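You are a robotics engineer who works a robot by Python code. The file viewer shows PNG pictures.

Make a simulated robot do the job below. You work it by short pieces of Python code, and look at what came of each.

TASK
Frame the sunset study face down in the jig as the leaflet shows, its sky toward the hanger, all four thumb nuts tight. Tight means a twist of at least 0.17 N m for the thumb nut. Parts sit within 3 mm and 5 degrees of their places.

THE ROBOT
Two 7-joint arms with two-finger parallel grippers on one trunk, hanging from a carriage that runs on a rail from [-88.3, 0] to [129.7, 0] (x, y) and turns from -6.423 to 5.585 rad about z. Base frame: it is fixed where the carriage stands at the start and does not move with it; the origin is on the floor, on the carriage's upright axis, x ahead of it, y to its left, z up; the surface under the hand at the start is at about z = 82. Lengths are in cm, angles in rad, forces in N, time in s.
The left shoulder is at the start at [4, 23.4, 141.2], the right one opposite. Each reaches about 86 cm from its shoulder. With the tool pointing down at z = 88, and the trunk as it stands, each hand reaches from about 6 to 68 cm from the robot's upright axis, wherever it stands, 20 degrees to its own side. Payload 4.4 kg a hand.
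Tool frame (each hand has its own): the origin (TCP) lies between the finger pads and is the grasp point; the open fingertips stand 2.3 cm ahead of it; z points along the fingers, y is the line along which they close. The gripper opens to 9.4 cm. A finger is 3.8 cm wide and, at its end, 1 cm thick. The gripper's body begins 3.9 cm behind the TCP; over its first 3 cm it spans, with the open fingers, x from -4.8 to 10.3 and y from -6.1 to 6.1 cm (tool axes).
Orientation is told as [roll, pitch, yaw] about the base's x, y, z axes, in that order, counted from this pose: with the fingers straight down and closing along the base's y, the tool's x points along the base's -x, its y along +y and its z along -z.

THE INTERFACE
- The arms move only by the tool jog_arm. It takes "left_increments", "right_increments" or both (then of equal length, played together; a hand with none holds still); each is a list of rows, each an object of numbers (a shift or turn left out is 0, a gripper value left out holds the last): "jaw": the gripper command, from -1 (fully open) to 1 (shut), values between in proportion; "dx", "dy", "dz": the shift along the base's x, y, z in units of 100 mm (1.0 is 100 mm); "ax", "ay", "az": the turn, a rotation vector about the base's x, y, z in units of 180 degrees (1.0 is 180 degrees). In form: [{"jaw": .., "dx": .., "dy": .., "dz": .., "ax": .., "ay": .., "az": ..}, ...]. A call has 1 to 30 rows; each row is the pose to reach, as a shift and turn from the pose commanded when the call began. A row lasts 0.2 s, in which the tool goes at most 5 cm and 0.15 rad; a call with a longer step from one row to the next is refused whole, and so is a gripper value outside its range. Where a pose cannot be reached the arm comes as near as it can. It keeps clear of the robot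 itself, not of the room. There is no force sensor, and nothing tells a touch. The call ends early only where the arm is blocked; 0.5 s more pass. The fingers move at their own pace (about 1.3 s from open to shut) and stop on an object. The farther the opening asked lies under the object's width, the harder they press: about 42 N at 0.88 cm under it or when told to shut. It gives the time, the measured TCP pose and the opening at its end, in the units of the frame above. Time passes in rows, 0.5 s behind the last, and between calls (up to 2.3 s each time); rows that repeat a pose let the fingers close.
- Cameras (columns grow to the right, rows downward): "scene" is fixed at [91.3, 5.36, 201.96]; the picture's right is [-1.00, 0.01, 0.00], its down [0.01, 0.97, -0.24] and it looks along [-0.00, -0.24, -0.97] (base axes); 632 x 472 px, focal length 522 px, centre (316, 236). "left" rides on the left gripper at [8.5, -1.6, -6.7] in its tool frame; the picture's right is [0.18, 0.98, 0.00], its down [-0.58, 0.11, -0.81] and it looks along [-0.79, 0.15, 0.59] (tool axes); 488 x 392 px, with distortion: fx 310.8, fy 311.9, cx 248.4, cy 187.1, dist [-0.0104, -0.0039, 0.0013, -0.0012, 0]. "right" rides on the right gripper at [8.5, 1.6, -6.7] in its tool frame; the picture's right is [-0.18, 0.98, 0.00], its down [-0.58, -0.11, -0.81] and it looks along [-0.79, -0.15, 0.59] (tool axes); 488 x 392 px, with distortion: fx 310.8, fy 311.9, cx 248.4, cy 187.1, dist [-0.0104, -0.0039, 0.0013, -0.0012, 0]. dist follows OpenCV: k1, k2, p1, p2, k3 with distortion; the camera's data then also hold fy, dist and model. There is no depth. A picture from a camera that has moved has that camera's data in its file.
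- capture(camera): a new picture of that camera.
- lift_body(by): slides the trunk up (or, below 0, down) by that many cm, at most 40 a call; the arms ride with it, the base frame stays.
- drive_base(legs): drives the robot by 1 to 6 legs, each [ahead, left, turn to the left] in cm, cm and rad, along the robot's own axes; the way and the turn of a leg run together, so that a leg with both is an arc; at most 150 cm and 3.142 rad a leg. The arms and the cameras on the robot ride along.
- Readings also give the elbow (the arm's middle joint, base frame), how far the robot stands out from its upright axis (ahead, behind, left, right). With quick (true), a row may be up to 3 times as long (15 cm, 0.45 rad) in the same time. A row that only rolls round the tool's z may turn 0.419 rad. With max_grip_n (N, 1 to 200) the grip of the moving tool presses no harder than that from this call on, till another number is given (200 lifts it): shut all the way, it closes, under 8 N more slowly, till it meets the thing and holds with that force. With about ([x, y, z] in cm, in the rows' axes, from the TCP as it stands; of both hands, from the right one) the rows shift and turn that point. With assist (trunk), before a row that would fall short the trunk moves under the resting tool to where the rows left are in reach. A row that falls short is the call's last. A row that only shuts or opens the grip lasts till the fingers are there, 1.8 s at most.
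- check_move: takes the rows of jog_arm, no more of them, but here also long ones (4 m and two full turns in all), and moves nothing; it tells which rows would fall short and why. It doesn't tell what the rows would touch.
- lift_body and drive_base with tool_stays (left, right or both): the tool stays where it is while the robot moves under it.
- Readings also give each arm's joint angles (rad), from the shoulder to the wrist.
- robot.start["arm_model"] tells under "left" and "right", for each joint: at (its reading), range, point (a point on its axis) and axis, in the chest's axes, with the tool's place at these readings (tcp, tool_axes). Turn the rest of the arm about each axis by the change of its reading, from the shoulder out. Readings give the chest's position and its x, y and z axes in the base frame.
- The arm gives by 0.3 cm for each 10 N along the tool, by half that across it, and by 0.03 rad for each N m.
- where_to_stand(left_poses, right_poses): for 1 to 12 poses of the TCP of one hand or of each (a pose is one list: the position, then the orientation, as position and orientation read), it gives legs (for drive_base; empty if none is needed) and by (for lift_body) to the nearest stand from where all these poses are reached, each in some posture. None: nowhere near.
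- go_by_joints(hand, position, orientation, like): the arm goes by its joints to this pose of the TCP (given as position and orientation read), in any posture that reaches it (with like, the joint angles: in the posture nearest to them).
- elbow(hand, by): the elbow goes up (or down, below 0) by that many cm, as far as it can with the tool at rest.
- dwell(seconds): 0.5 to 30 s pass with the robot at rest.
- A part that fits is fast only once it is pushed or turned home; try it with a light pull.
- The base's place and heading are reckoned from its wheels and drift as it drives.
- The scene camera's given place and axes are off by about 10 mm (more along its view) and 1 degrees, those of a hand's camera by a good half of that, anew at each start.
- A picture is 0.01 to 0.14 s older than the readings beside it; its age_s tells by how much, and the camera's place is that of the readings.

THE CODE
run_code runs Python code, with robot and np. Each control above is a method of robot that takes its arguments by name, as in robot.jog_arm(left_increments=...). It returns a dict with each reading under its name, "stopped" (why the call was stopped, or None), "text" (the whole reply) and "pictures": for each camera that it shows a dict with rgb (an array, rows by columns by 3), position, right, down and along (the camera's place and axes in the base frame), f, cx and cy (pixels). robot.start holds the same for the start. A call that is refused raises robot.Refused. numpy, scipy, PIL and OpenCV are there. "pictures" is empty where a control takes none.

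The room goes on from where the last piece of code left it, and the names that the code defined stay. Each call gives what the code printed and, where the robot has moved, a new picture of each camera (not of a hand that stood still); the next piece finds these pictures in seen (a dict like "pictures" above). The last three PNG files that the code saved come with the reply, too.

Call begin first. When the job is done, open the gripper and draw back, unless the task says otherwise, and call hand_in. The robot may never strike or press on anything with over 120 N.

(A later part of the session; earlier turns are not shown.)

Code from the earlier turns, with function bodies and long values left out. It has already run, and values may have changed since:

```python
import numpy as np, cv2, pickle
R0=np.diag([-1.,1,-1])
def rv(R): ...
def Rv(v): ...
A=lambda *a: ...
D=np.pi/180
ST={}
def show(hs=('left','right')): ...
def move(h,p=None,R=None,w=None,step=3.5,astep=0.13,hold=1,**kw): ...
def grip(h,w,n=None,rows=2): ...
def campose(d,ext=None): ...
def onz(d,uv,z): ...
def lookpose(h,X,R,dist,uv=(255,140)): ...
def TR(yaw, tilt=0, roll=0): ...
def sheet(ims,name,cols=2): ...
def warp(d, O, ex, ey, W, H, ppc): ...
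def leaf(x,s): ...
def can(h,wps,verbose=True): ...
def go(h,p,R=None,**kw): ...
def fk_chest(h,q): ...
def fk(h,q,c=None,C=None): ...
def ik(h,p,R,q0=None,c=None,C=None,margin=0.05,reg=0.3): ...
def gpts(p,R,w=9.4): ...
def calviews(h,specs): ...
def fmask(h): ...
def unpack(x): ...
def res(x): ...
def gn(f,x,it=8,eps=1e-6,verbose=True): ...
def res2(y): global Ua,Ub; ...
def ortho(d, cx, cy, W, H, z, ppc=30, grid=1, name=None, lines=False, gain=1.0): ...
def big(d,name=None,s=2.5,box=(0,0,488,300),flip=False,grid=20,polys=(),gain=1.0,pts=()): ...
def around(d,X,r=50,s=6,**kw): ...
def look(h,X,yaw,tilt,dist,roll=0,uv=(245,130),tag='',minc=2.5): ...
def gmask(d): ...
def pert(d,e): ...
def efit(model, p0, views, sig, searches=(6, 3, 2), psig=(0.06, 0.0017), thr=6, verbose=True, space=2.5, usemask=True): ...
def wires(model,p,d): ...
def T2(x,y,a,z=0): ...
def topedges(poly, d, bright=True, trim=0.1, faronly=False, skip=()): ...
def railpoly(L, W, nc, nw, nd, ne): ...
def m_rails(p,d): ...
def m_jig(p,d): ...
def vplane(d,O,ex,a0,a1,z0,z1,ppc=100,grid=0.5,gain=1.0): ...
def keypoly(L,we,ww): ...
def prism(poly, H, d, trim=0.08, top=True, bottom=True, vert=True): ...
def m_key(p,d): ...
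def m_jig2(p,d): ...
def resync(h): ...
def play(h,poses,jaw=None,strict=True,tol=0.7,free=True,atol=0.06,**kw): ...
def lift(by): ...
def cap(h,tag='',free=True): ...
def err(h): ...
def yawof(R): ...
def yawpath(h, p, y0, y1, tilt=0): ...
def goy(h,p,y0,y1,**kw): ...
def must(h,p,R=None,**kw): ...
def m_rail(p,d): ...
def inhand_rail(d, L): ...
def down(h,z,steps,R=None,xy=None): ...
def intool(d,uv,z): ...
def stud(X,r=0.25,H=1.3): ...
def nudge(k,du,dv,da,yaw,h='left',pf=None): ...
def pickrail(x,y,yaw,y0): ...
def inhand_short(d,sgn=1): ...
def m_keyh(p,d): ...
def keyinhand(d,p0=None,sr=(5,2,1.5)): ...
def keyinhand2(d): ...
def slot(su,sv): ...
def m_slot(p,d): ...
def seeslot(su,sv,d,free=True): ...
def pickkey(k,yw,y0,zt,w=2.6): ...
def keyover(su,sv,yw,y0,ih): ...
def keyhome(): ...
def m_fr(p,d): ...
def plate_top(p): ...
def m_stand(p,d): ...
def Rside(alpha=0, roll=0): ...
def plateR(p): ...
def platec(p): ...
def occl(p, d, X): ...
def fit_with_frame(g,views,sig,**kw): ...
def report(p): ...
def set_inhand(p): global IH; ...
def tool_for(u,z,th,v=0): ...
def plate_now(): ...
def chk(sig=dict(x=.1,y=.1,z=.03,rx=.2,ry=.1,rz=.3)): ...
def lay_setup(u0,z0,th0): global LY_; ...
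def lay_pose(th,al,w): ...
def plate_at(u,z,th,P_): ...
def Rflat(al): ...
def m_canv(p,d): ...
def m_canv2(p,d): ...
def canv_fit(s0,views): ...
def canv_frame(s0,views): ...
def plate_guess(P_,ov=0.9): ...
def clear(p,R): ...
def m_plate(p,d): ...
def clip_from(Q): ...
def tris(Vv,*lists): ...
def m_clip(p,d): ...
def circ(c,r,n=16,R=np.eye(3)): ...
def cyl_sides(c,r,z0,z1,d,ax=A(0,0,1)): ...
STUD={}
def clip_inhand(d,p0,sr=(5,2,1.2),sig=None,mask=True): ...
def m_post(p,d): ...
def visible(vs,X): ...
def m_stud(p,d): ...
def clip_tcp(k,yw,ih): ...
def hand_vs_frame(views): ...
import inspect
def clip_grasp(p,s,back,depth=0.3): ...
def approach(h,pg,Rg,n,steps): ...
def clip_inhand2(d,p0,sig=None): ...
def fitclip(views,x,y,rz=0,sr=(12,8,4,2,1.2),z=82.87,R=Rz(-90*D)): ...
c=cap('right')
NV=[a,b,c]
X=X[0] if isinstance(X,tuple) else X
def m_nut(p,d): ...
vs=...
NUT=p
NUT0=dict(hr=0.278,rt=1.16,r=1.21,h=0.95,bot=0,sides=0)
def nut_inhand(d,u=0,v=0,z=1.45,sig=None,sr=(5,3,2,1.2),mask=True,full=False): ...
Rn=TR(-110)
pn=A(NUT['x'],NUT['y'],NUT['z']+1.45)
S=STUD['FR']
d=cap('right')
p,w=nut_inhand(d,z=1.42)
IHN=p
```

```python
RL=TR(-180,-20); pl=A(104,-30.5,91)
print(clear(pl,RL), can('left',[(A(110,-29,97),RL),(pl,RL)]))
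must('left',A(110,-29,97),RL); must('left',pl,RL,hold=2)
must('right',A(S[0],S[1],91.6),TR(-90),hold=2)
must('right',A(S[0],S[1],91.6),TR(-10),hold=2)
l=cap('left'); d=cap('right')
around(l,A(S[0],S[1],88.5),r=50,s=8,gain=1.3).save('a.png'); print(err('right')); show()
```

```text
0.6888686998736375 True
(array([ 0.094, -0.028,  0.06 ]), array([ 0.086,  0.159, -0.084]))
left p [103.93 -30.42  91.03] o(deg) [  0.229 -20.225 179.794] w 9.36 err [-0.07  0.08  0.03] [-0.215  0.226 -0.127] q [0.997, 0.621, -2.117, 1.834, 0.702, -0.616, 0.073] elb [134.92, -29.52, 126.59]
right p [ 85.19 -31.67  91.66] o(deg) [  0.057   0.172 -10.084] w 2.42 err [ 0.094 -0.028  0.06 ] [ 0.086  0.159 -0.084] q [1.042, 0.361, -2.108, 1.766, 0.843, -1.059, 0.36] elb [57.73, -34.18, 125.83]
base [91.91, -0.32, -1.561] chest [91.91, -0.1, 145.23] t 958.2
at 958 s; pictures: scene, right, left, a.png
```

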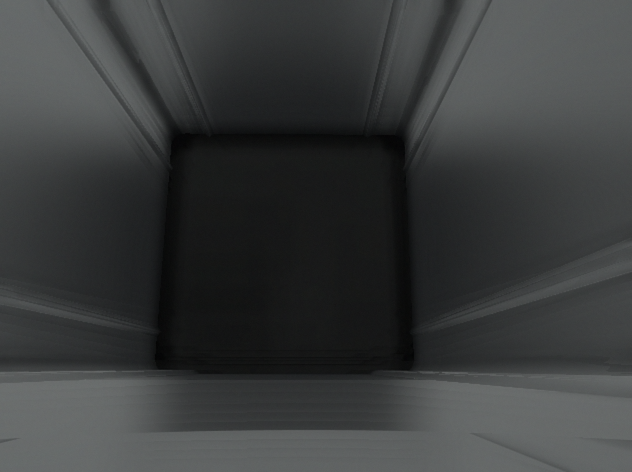

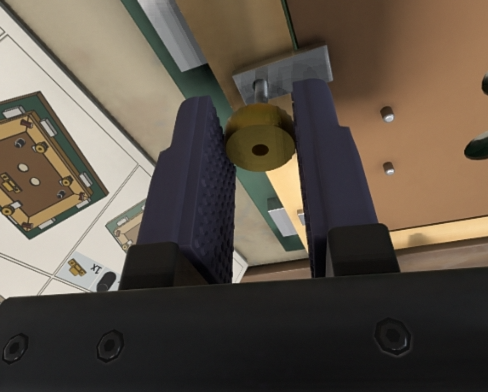

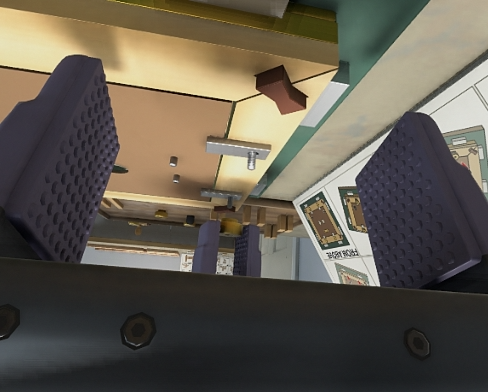

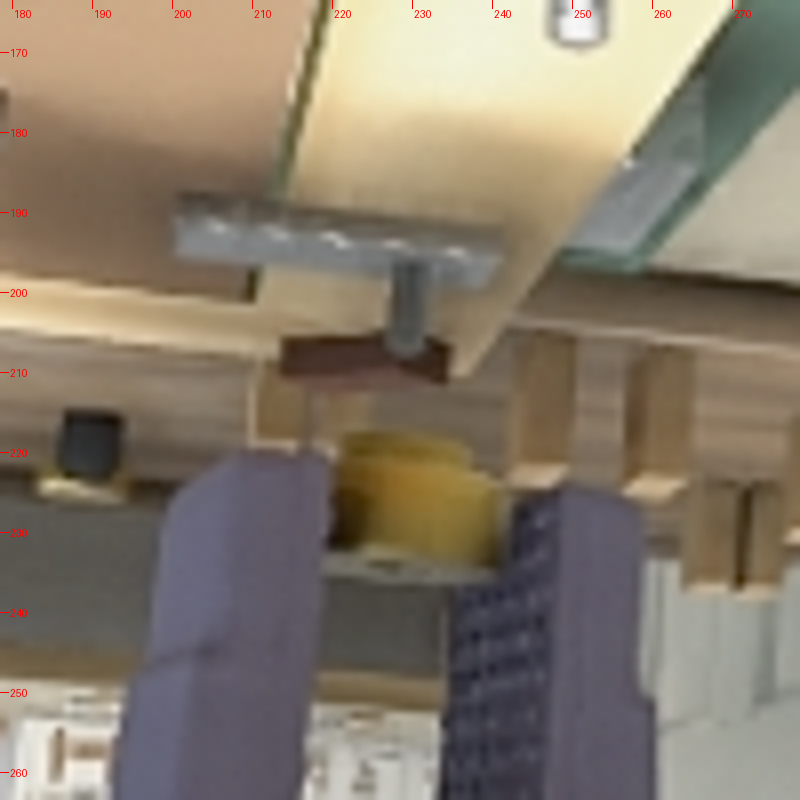

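```python
def yawpath(p,y0,y1,st=20): 
    n=max(1,int(np.ceil(abs(y1-y0)/st))); return [(p,TR(y0+(y1-y0)*i/n)) for i in range(1,n+1)]
P=A(S[0],S[1],91.6)
print(can('right',yawpath(P,-10,100)), can('right',yawpath(P,-10,-200)))
r=robot.dwell(seconds=0.5); print(r['text']); print(r.keys())
```

```text
True True
clock: 958.7
left_position: [103.93, -30.44, 91.04]
left_orientation: [0.004, -0.353, 3.138]
left_grip_width: 9.36
left_joint angles: [0.997, 0.621, -2.117, 1.834, 0.702, -0.616, 0.073]
left_elbow: [134.92, -29.52, 126.59]
right_position: [85.19, -31.68, 91.65]
right_orientation: [0.001, 0.003, -0.178]
right_grip_width: 2.42
right_joint angles: [1.04, 0.361, -2.108, 1.766, 0.843, -1.061, 0.361]
right_elbow: [57.73, -34.18, 125.83]
trunk travel left (down, up): [-59.0, 18.0]
robot x, y, heading: [91.91, -0.32, -1.561]
stands out: [41.7, 9.4, 51.1, 41.7]
chest position: [91.91, -0.1, 145.23]
chest axes: [[0.0061, -1.0, 0.0], [1.0, 0.0061, 0.0], [0.0, 0.0, 1.0]]
dict_keys(['stopped', 'text', 'clock', 'left_position', 'left_orientation', 'left_grip_width', 'left_joint angles', 'left_elbow', 'right_position', 'right_orientation', 'right_grip_width', 'right_joint angles', 'right_elbow', 'trunk travel left (down, up)', 'robot x, y, heading', 'stands out', 'chest position', 'chest axes', 'pictures'])
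at 959 s; pictures: scene
```

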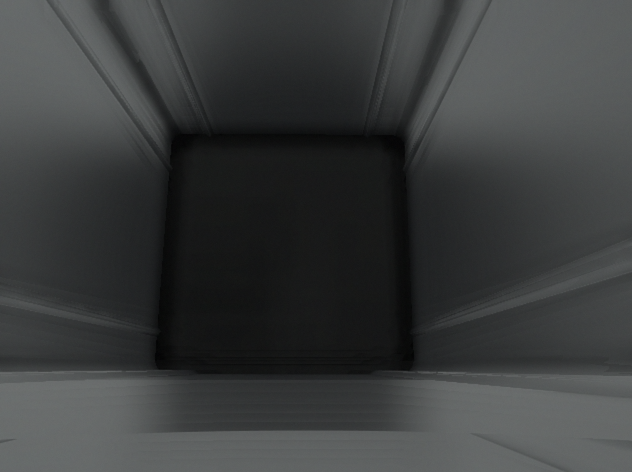

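```python
print([j['range'] for j in robot.start['arm_model']['right']['joints']] if 'joints' in robot.start['arm_model']['right'] else robot.start['arm_model']['right'])
def roll(h,p0,p1,y0,y1,st=8,hold=1,**kw):
    n=max(1,int(np.ceil(abs(y1-y0)/st)))
    ps=[(A(p0)+(A(p1)-A(p0))*i/n,TR(y0+(y1-y0)*i/n)) for i in range(1,n+1)]
    ps+= [ps[-1]]*hold
    for i in range(0,len(ps),30): play(h,ps[i:i+30],**kw)
DV=[]; y=-10
for y1 in (-90,-170,-90,-10,40,90):
    roll('right',P,P,y,y1,hold=2); y=y1
    DV.append(cap('right')); print(y1,err('right'),ST['right_joint angles'])
vs,m=hand_vs_frame(DV)
sheet([big(v,None,1.5,polys=wires(m,{},v)) for v in vs],'a.png',2)
```

```text
{'at': [0.42394, 1.16256, -0.55938, 1.98479, 1.19049, -1.62961, 0.59725], 'range': [[-1.15192, 2.96706], [-0.40143, 2.56563], [-2.56563, 2.56563], [0.03491, 2.51327], [-2.86234, 2.86234], [-2.00713, 2.00713], [-3.00197, 3.00197]], 'point': [[4.0, -16.14, 0.0], [4.0, -23.43, 0.0], [5.83, -33.75, -4.06], [13.16, -57.15, -13.85], [23.44, -53.65, -14.4], [41.7, -41.21, -13.11], [41.7, -41.22, -18.61]], 'axis': [[0.0, -1.0, 0.0], [-0.9115, 0.0, -0.4113], [0.1633, -0.9178, -0.3619], [0.1637, -0.3366, 0.9273], [0.825, 0.5621, 0.0584], [0.5631, -0.8264, 0.0009], [0.0001, -0.001, -1.0]], 'slides': [False, False, False, False, False, False, False], 'tcp': [41.7, -41.23, -29.31], 'tool_axes': [[-1.0, -0.0009, -0.0001], [-0.0009, 1.0, -0.001], [0.0001, -0.001, -1.0]]}
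-90 (array([ 0.024, -0.188,  0.09 ]), array([ 0.229,  0.057, -0.012])) [0.782, 0.452, -1.761, 1.761, 0.733, -1.258, 1.529]
-170 (array([0.014, 0.012, 0.03 ]), array([-0.348, -0.003,  0.061])) [0.501, 0.457, -1.393, 1.772, 0.572, -1.435, 2.697]
-90 (array([ 0.074, -0.078, -0.02 ]), array([-0.   ,  0.115,  0.16 ])) [0.778, 0.454, -1.759, 1.765, 0.726, -1.262, 1.527]
-10 (array([-0.226, -0.048,  0.13 ]), array([0.236, 0.017, 0.145])) [1.052, 0.358, -2.126, 1.77, 0.848, -1.045, 0.365]
40 (array([ 0.014, -0.088, -0.08 ]), array([ 0.051,  0.117, -0.179])) [1.105, 0.321, -2.203, 1.763, 0.867, -0.991, -0.45]
90 (array([ 0.054, -0.108, -0.01 ]), array([-0.   ,  0.172,  0.126])) [1.114, 0.316, -2.213, 1.765, 0.871, -0.986, -1.318]
n 2015 med px 0.07 k=0.000(1.000)
true-cmd [-0.012 -0.049  0.069] [0.293 0.124 0.013]
true-cmd [-0.006 -0.027  0.143] [-0.336  0.079  0.017]
true-cmd [-0.002  0.013  0.1  ] [0.057 0.158 0.155]
true-cmd [-0.287  0.071  0.119] [0.26  0.063 0.297]
true-cmd [-0.033  0.037 -0.002] [ 0.081  0.184 -0.128]
true-cmd [-0.091 -0.029  0.087] [-0.105  0.203  0.189]
at 973 s; pictures: scene, right, a.png
```

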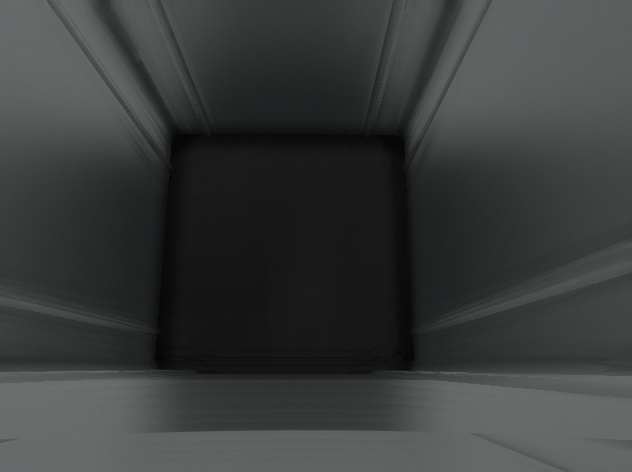

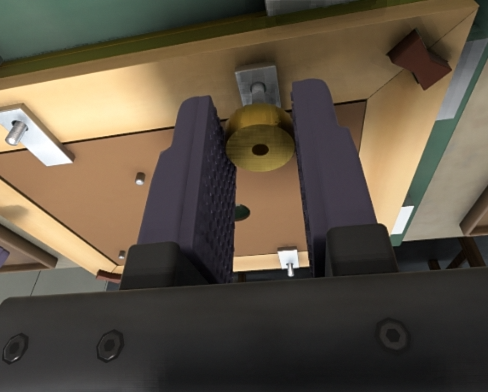

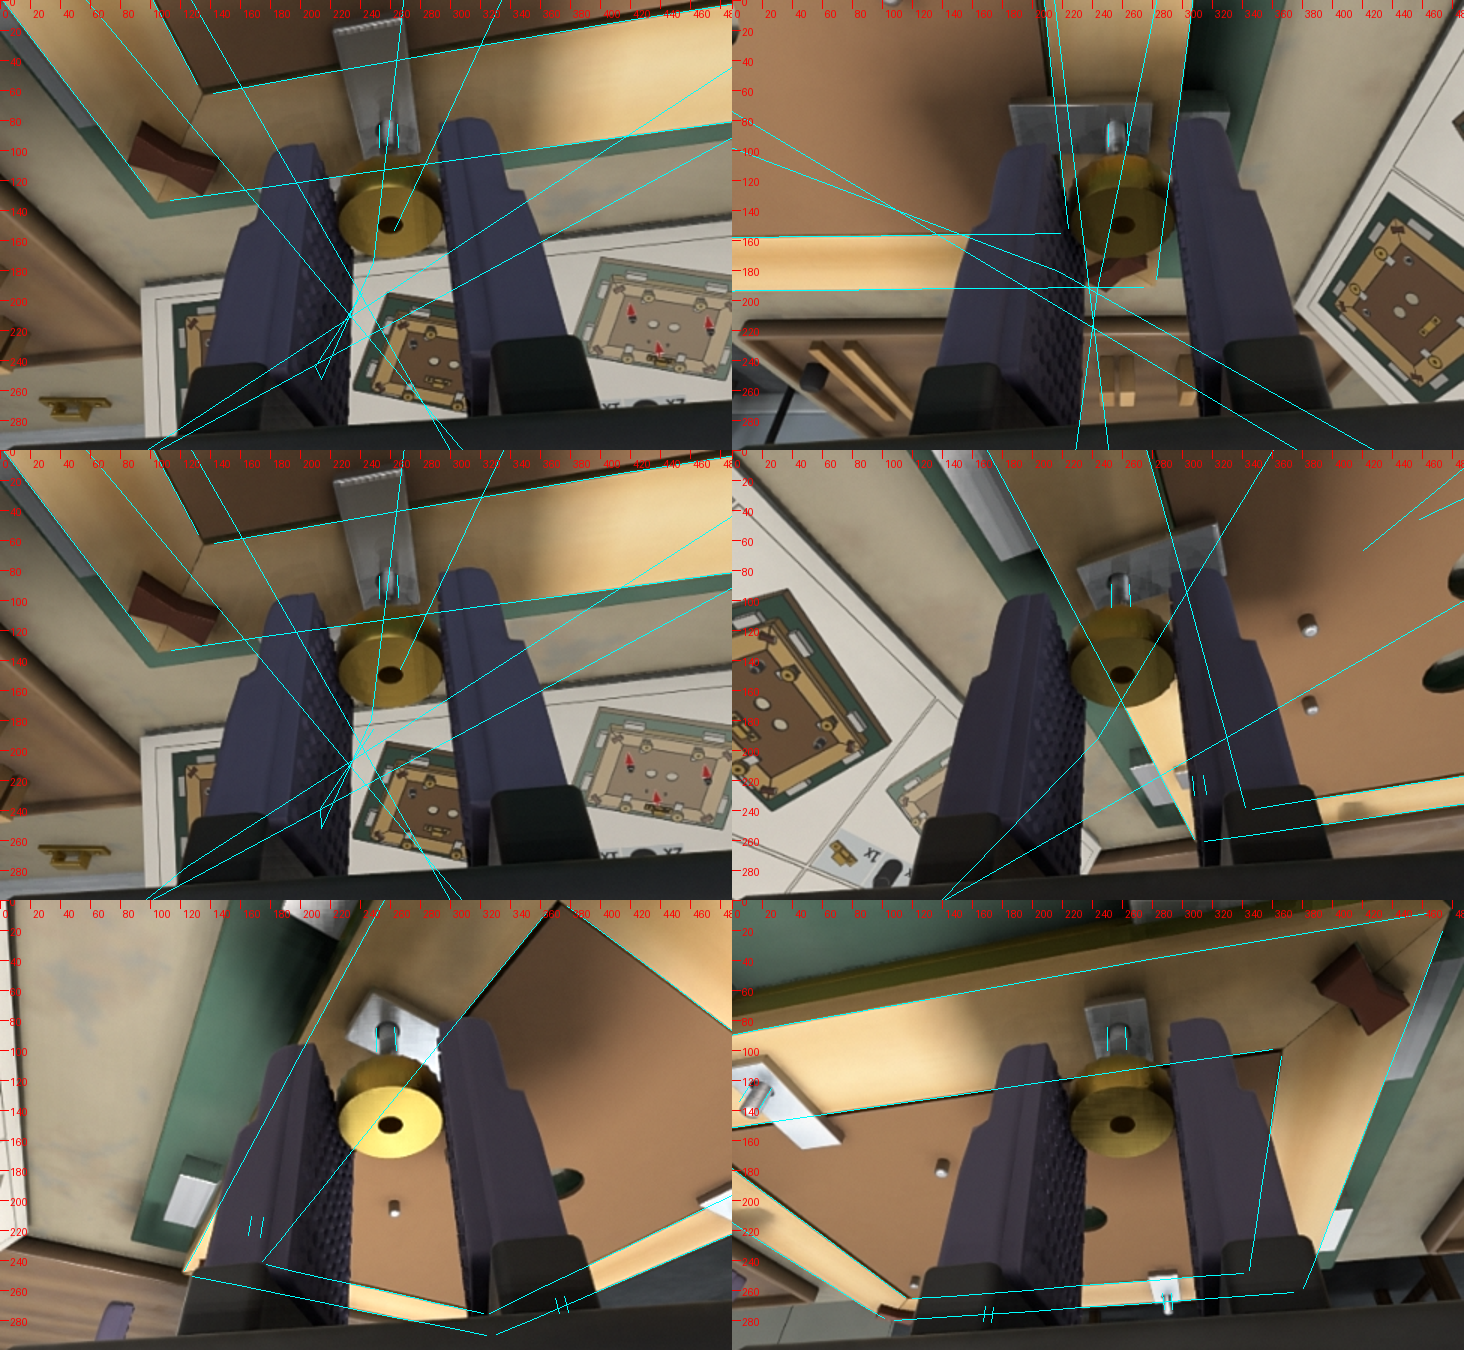

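```python
XY=S[:2]+A(0.06,0.04)
roll('right',P,A(XY[0],XY[1],91.3),90,120,hold=2); print(ST['right_joint angles'])
d=cap('right'); vs,m=hand_vs_frame([d])
down('right',90.5,(0.4,0.15,0,-0.15,-0.3))
d=cap('right',free=False); l=cap('left',free=False); p,w=nut_inhand(d,z=1.42)
vs,m=hand_vs_frame([d])
sheet([big(d,None,4,box=(160,30,360,230),polys=w,gain=1.3),around(l,A(S[0],S[1],88.),r=50,s=8,gain=1.3)],'a.png',2)
```

```text
[1.117, 0.304, -2.232, 1.756, 0.869, -0.97, -1.827]
n 385 med px 0.07 k=0.000(1.000)
true-cmd [-0.037 -0.011  0.076] [-0.136  0.121 -0.074]
0.4 [ 0.034 -0.098 -0.14 ] [-0.057  0.099  0.035] 2.36
0.15 [ 0.044 -0.048  0.16 ] [0.042 0.157 0.035] 2.36
0 [-0.106  0.052  0.14 ] [-0.086  0.149  0.035] 2.36
-0.15 [-0.056 -0.048 -0.02 ] [-0.086  0.149  0.035] 2.36
-0.3 [0.034 0.032 0.08 ] [-0.057  0.099  0.035] 2.36
n 89 med px 0.09 u=-0.028(0.005) v=-0.006(0.006)
n 375 med px 0.07 k=0.000(1.000)
true-cmd [-0.082  0.035  0.088] [-0.141  0.115 -0.06 ]
at 978 s; pictures: scene, right, a.png
```

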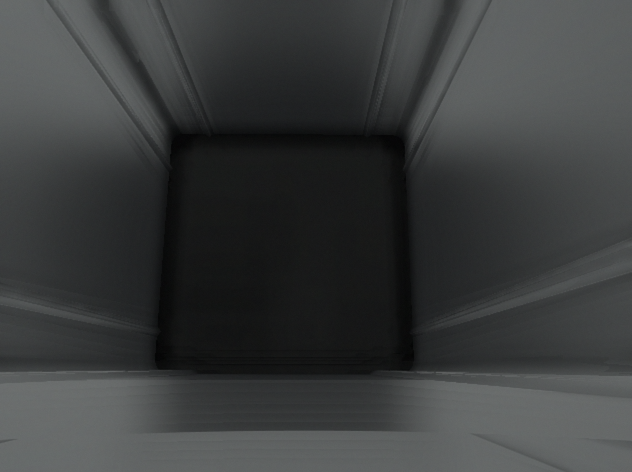

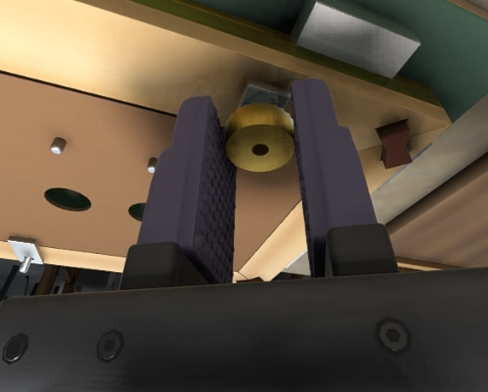

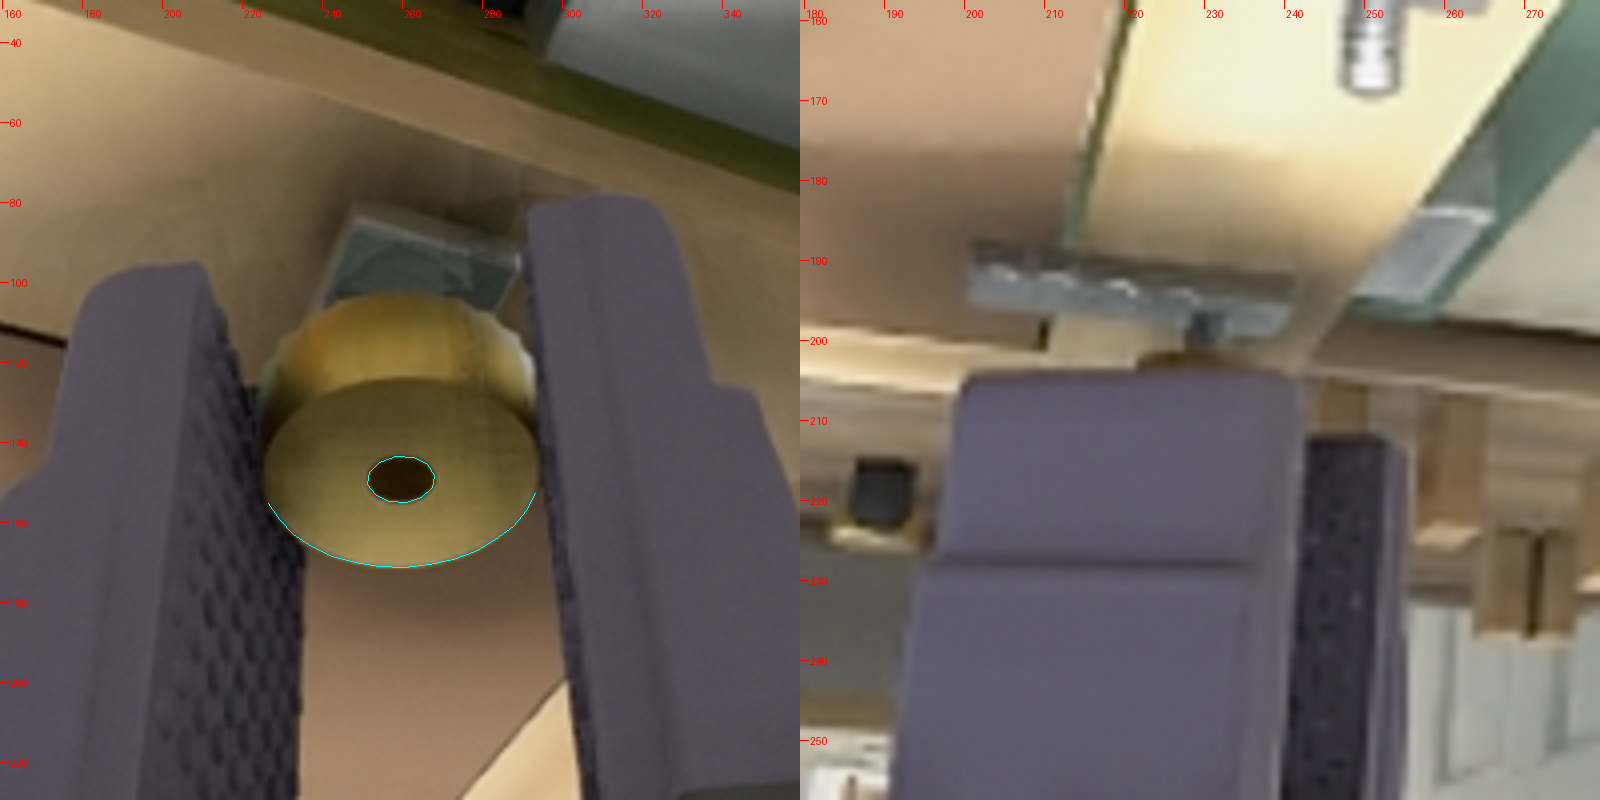

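```python
import io,contextlib
def quiet(f,*a,**k):
    with contextlib.redirect_stdout(io.StringIO()): return f(*a,**k)
def nstate(h='right',tag=''):
    d=cap(h,free=False); vs,m=quiet(hand_vs_frame,[d]); v=vs[0]
    p,w=quiet(nut_inhand,d,u=IHN['u'],z=1.42,sr=(8,5,3,2,1.2))
    e=v['t']-d['cmd'][0]; ea=rv(v['R']@d['cmd'][1].T)/D
    print(tag,'z cmd %.2f'%d['cmd'][0][2],'true-cmd',np.round(e,2),np.round(ea,2),'nut u %.3f v %.3f'%(p['u'],p['v']),'w',ST[h+'_grip_width'],'read',err(h)[0],np.round(err(h)[1][2],2))
    return d,v,p
for z in (90.05,89.9):
    move('right',A(XY[0],XY[1],z),step=0.5,hold=2,free=False); d,v,p=nstate()
    if v['t'][2]-z>0.2 or abs(p['u']-IHN['u'])>0.05: break
l=cap('left',free=False)
sheet([big(d,None,4,box=(160,30,360,230),gain=1.3),around(l,A(S[0],S[1],88.),r=50,s=8,gain=1.3)],'a.png',2)
```

```text
z cmd 90.05 true-cmd [-0.09  0.02  0.07] [-0.15  0.1  -0.05] nut u -0.028 v -0.006 w 2.36 read [ 0.014 -0.048  0.07 ] 0.03
 z cmd 89.90 true-cmd [-0.09  0.04  0.06] [-0.14  0.08 -0.05] nut u -0.028 v -0.006 w 2.36 read [ 0.044 -0.008 -0.01 ] 0.03
at 979 s; pictures: scene, right, a.png
```

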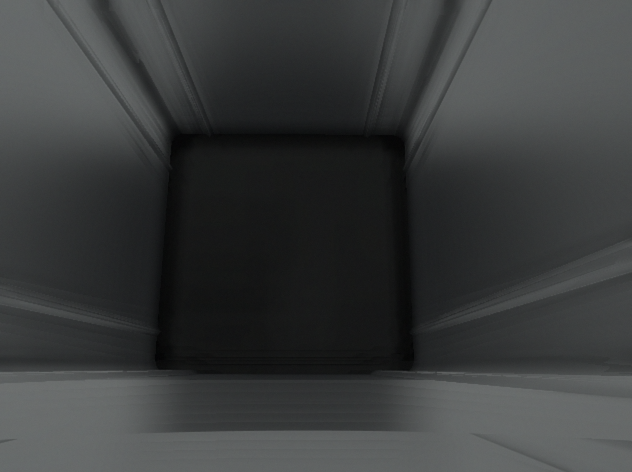

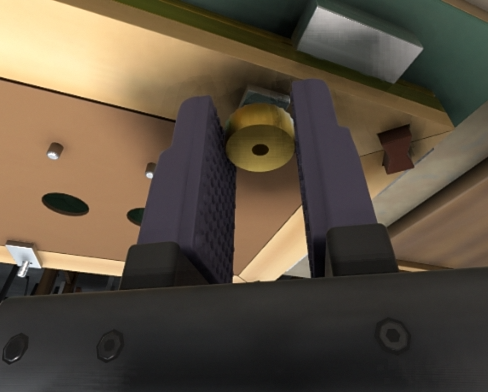

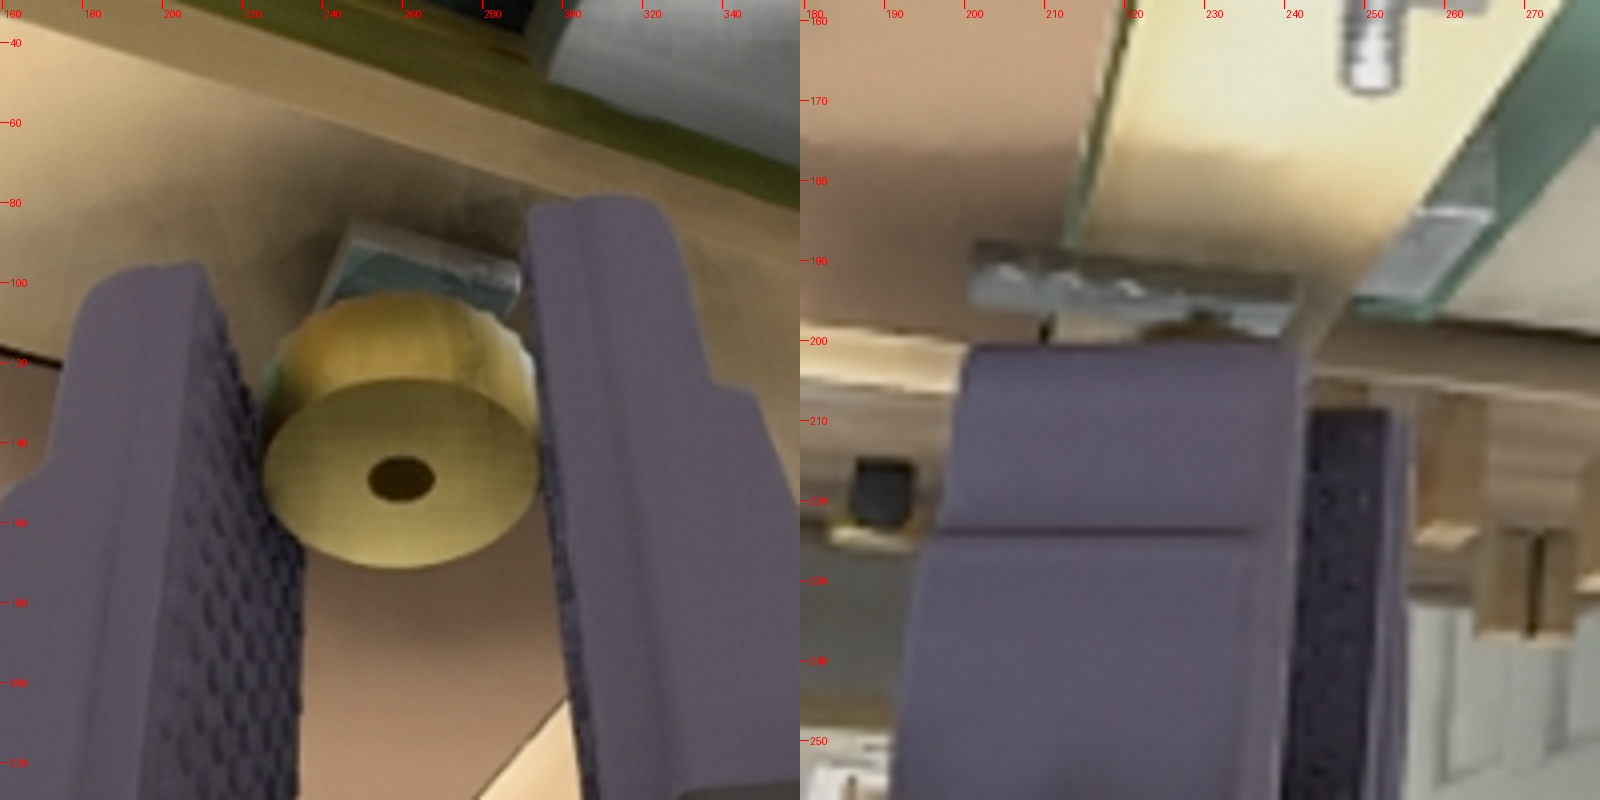

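```python
for z in (89.8,89.7,89.6,89.5,89.4,89.3):
    move('right',A(XY[0],XY[1],z),step=0.5,hold=2,free=False); d,v,p=nstate()
    if v['t'][2]-z>0.18 or abs(p['u']-IHN['u'])>0.05: break
l=cap('left',free=False)
sheet([big(d,None,4,box=(160,30,360,230),gain=1.3),around(l,A(S[0],S[1],88.),r=50,s=8,gain=1.3)],'a.png',2)
```

```text
z cmd 89.80 true-cmd [-0.1   0.04  0.15] [-0.11  0.07 -0.04] nut u -0.028 v -0.006 w 2.36 read [ 0.044 -0.008  0.09 ] 0.03
 z cmd 89.70 true-cmd [-0.09  0.05  0.24] [-0.06  0.11 -0.03] nut u -0.026 v -0.006 w 2.36 read [ 0.044 -0.018  0.19 ] 0.03
at 980 s; pictures: scene, a.png
```

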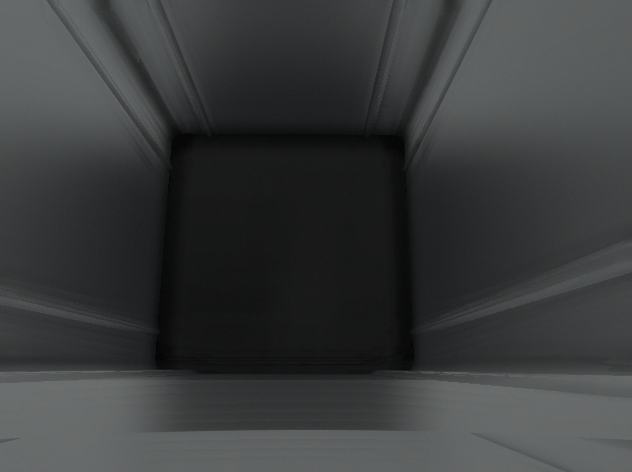

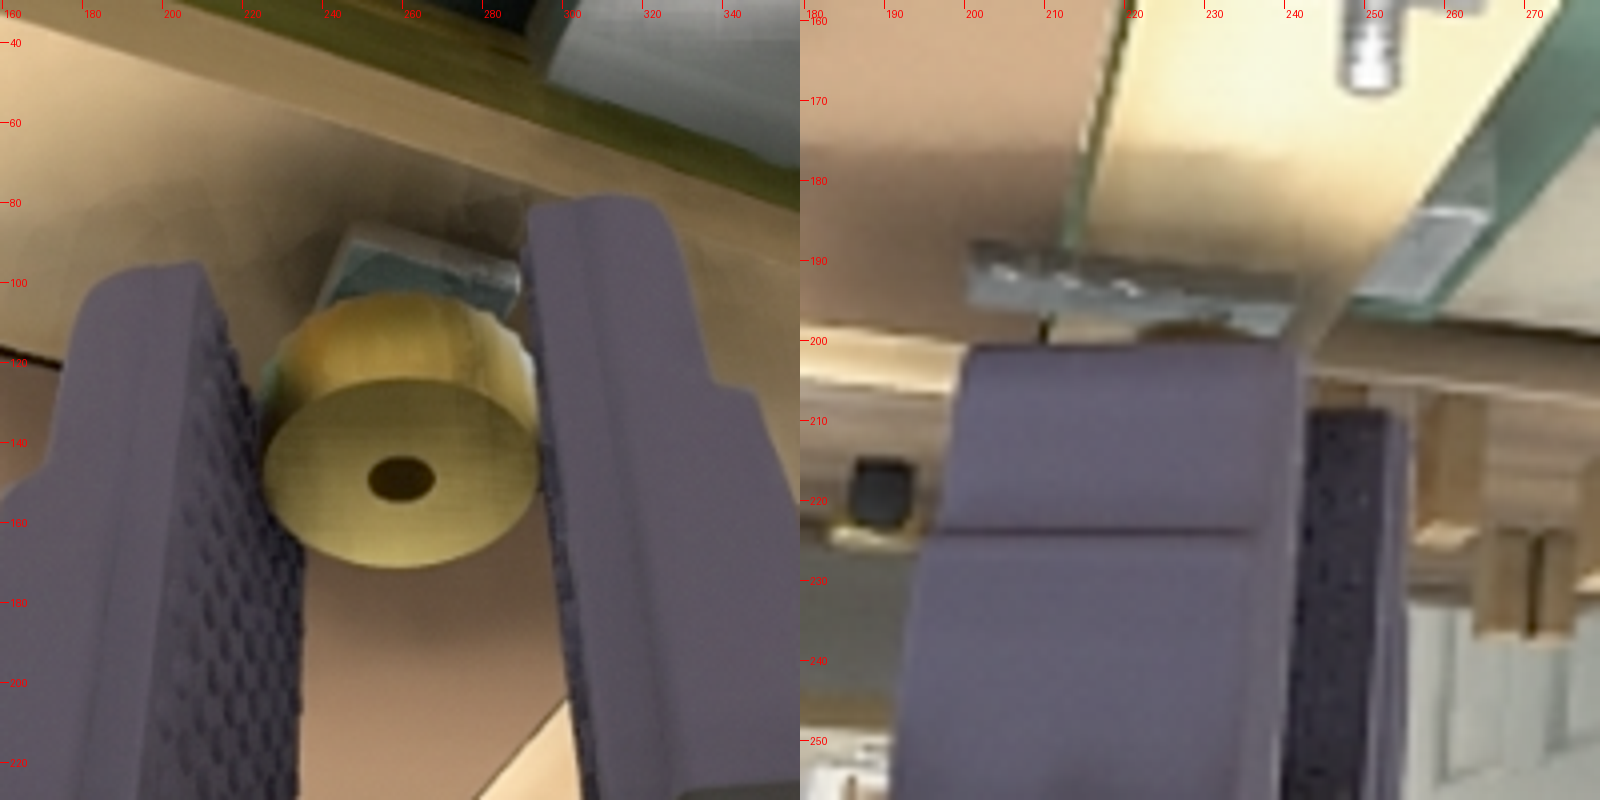

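```python
Pz=lambda z:A(XY[0],XY[1],z)
y=120
for y1 in (80,40,0):
    roll('right',Pz(89.7),Pz(89.7),y,y1,hold=2,free=False); y=y1
    d,v,p=nstate(tag=y1); print('   top z',round(v['t'][2]-1.42,3),ST['right_joint angles'])
l=cap('left',free=False)
sheet([big(d,None,4,box=(160,30,360,230),gain=1.3),around(l,A(S[0],S[1],88.),r=50,s=8,gain=1.3)],'a.png',2)
```

```text
80 z cmd 89.70 true-cmd [-0.08  0.05  0.23] [-0.11  0.13  0.23] nut u -0.026 v -0.002 w 2.36 read [ 0.054 -0.018  0.18 ] 0.21
   top z 88.51 [0.937, 0.384, -2.011, 1.716, 0.796, -1.094, -1.297]
40 z cmd 89.70 true-cmd [-0.04  0.06  0.19] [-0.05  0.17  0.04] nut u -0.025 v -0.004 w 2.36 read [ 0.064 -0.028  0.17 ] 0.05
   top z 88.471 [0.798, 0.429, -1.819, 1.714, 0.731, -1.204, -0.719]
0 z cmd 89.70 true-cmd [0.   0.02 0.19] [ 0.11  0.26 -0.09] nut u -0.034 v -0.005 w 2.36 read [ 0.074 -0.038  0.16 ] 0.06
   top z 88.466 [0.663, 0.449, -1.635, 1.712, 0.665, -1.293, -0.136]
at 985 s; pictures: scene, right, a.png
```

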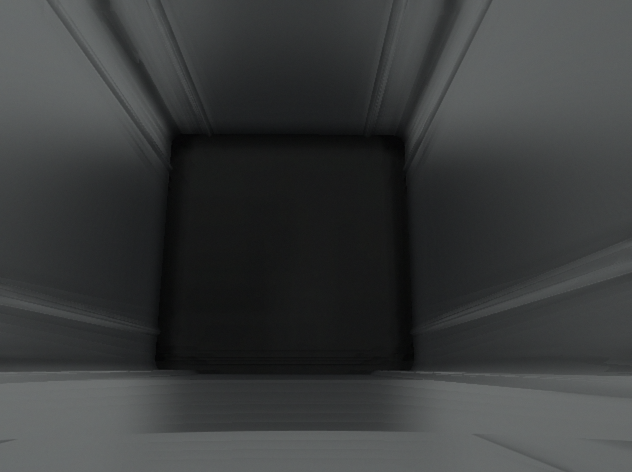

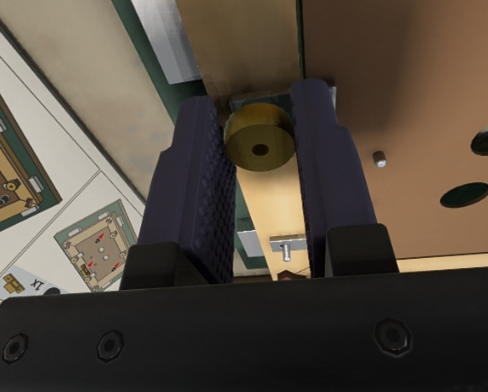

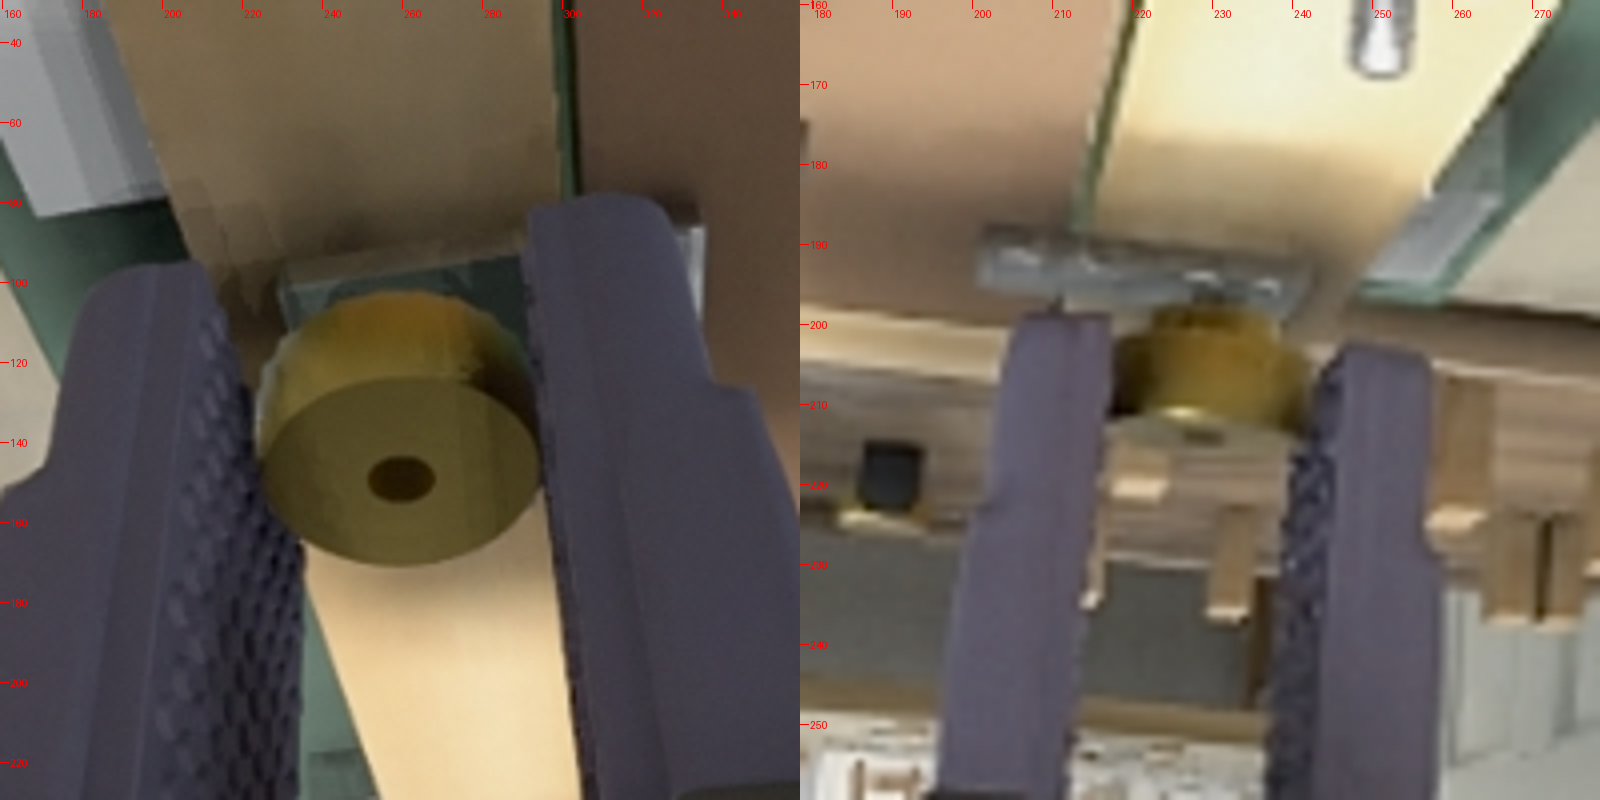

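```python
z=89.7
for y1 in (-45,-90,-135,-170):
    roll('right',Pz(z),Pz(z-0.02),y,y1,hold=2,free=False); y=y1; z-=0.02
    d,v,p=nstate(tag=y1); print('   top z',round(v['t'][2]-1.42,3),ST['right_joint angles'])
l=cap('left',free=False)
sheet([big(d,None,4,box=(160,30,360,230),gain=1.3),around(l,A(S[0],S[1],88.),r=50,s=8,gain=1.3)],'a.png',2)
```

```text
-45 z cmd 89.68 true-cmd [-0.08 -0.02  0.21] [ 0.23  0.12 -0.1 ] nut u -0.035 v -0.005 w 2.36 read [ 0.064 -0.048  0.17 ] 0.02
   top z 88.466 [0.504, 0.443, -1.422, 1.71, 0.576, -1.386, 0.511]
-90 z cmd 89.66 true-cmd [-0.05 -0.01  0.26] [ 0.2  -0.06  0.02] nut u -0.034 v -0.005 w 2.36 read [ 0.054 -0.058  0.18 ] 0.1
   top z 88.498 [0.339, 0.403, -1.197, 1.709, 0.468, -1.47, 1.141]
-135 z cmd 89.64 true-cmd [-0.04  0.    0.28] [ 0.15 -0.17  0.04] nut u -0.031 v -0.008 w 2.36 read [-0.006 -0.018  0.26 ] 0.01
   top z 88.505 [0.178, 0.325, -0.967, 1.71, 0.335, -1.545, 1.749]
-170 z cmd 89.62 true-cmd [-0.06  0.    0.28] [ 0.09 -0.28  0.05] nut u -0.035 v -0.009 w 2.36 read [-0.016 -0.008  0.27 ] 0.12
   top z 88.475 [0.07, 0.241, -0.803, 1.712, 0.222, -1.583, 2.213]
at 991 s; pictures: scene, right, a.png
```

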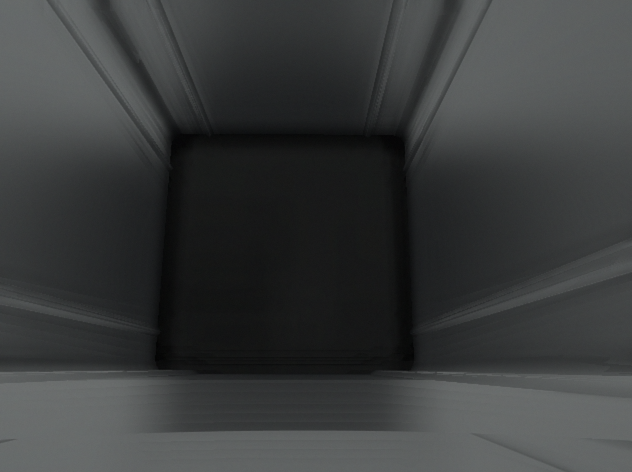

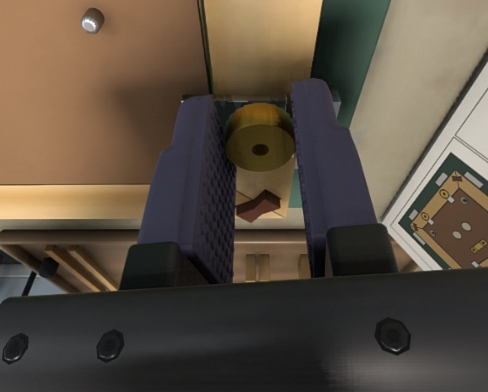

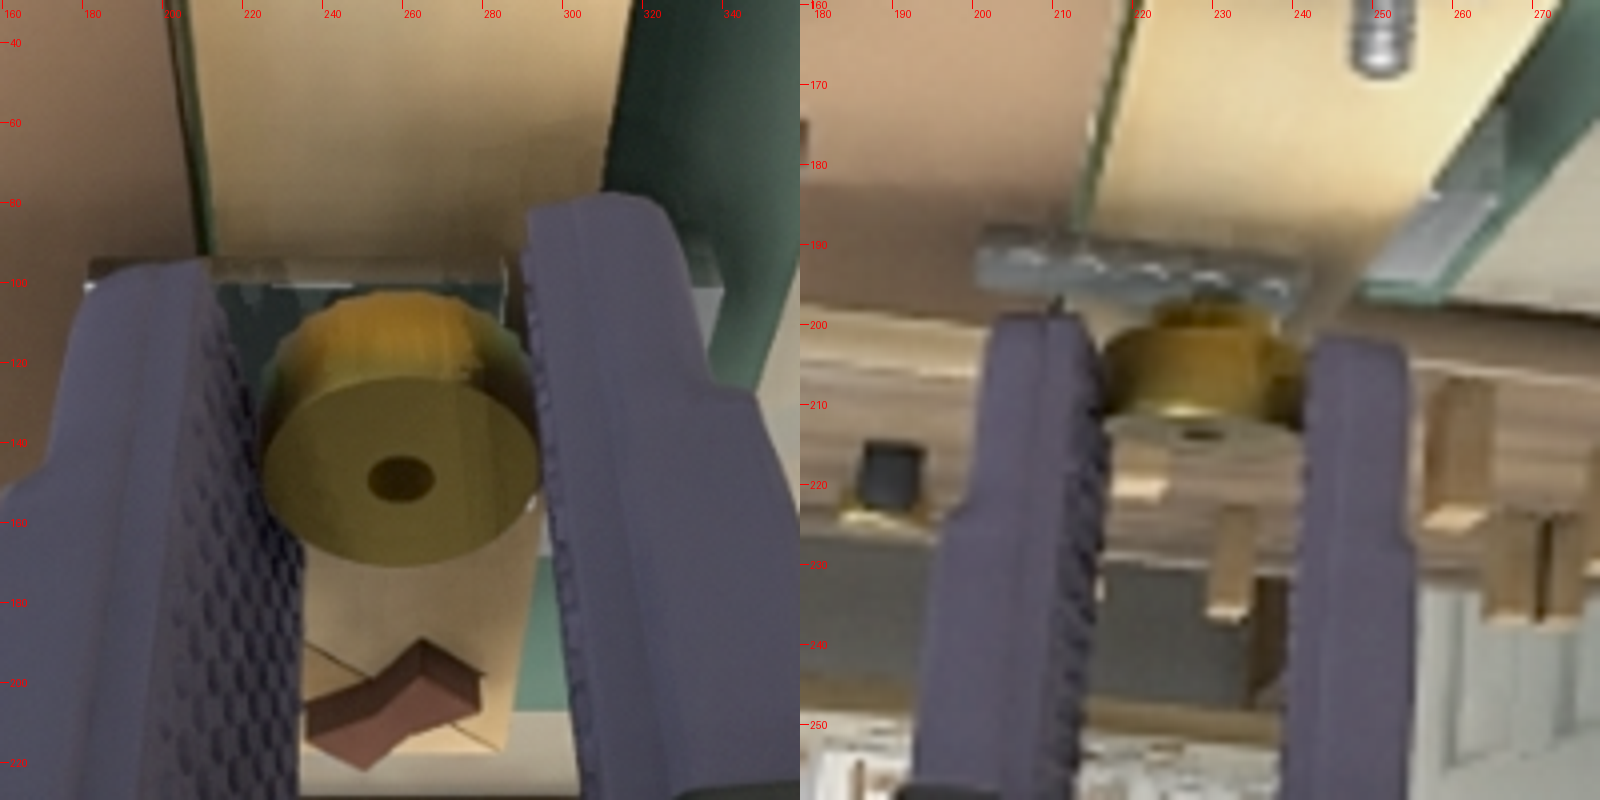

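```python
for zz in (89.8,89.95,90.05):
    move('right',Pz(zz),step=0.5,hold=2,free=False); d,v,p=nstate(tag=zz); print('   top z',round(v['t'][2]-1.42,3))
move('right',Pz(89.8),step=0.5,hold=2,free=False); d,v,p=nstate(tag='back')
```

```text
89.8 z cmd 89.80 true-cmd [-0.07  0.    0.1 ] [ 0.08 -0.3   0.09] nut u -0.034 v -0.007 w 2.36 read [-0.016 -0.008  0.09 ] 0.12
   top z 88.475
89.95 z cmd 89.95 true-cmd [-0.09  0.01 -0.05] [ 0.09 -0.25  0.07] nut u -0.034 v -0.007 w 2.36 read [-0.016  0.012 -0.04 ] 0.12
   top z 88.484
90.05 z cmd 90.05 true-cmd [-0.2  -0.   -0.13] [ 0.24 -0.05  0.06] nut u -0.033 v -0.007 w 2.36 read [-0.146 -0.058 -0.08 ] 0.12
   top z 88.503
back z cmd 89.80 true-cmd [-0.08  0.    0.09] [ 0.09 -0.31  0.09] nut u -0.035 v -0.007 w 2.36 read [ 0.014 -0.098  0.03 ] 0.12
at 994 s; pictures: scene
```

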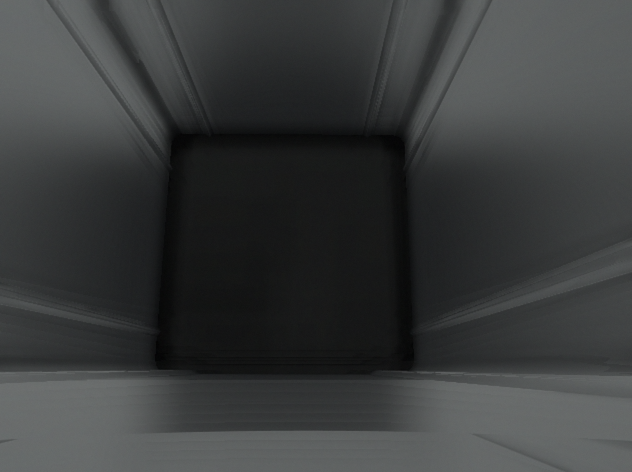

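```python
def regrip(XY,z,y0,y1,n=15,st=20):
    grip('right',3.6)
    p=A(XY[0],XY[1],z)
    move('right',p,step=0.5,hold=0)
    roll('right',p,p,y0,y1,st=st,hold=2)
    grip('right',0,n=n)
def topz(v,p): return v['t'][2]-1.42+ (IHN['u']-p['u'])*(-0.95)
z=89.76
for k in range(2):
    regrip(XY,z,y,120); y=120
    d,v,p=nstate(tag='grip'); print('   top z',round(topz(v,p),3),ST['right_joint angles'])
    for y1 in (-20,-170):
        roll('right',Pz(z),Pz(z-0.035),y,y1,hold=2,free=False); y=y1; z-=0.035
        d,v,p=nstate(tag=y1); print('   top z',round(topz(v,p),3),ST['right_joint angles'])
l=cap('left',free=False)
sheet([big(d,None,4,box=(160,30,360,230),gain=1.3),around(l,A(S[0],S[1],88.),r=50,s=8,gain=1.3)],'a.png',2)
```

```text
grip z cmd 89.76 true-cmd [-0.1   0.04  0.09] [-0.36 -0.23  0.  ] nut u 0.023 v -0.010 w 2.37 read [-0.046 -0.118  0.   ] 0.03
   top z 88.474 [1.068, 0.312, -2.201, 1.716, 0.843, -0.97, -1.859]
-20 z cmd 89.73 true-cmd [-0.07  0.01  0.06] [ 0.02  0.08 -0.06] nut u 0.022 v -0.009 w 2.37 read [-0.056 -0.128  0.005] -0.05
   top z 88.41 [0.6, 0.45, -1.555, 1.709, 0.628, -1.326, 0.162]
-170 z cmd 89.69 true-cmd [-0.06  0.01  0.11] [ 0.14 -0.07 -0.07] nut u 0.021 v -0.012 w 2.37 read [-0.066 -0.148 -0.   ] -0.11
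   top z 88.422 [0.066, 0.236, -0.796, 1.71, 0.215, -1.585, 2.21]
grip z cmd 89.69 true-cmd [-0.13  0.04  0.05] [-0.33 -0.19 -0.05] nut u 0.079 v -0.015 w 2.41 read [-0.086 -0.098 -0.07 ] -0.02
   top z 88.415 [1.073, 0.307, -2.21, 1.712, 0.846, -0.963, -1.855]
-20 z cmd 89.66 true-cmd [-0.13  0.03  0.07] [ 0.08  0.34 -0.  ] nut u 0.072 v -0.014 w 2.41 read [-0.086 -0.108 -0.065] 0.06
   top z 88.394 [0.595, 0.449, -1.546, 1.707, 0.628, -1.335, 0.155]
-170 z cmd 89.62 true-cmd [-0.09  0.01  0.07] [ 0.02 -0.11 -0.06] nut u 0.072 v -0.019 w 2.41 read [ 0.014 -0.038  0.02 ] -0.11
   top z 88.359 [0.065, 0.236, -0.798, 1.707, 0.213, -1.581, 2.21]
at 1025 s; pictures: scene, a.png
```

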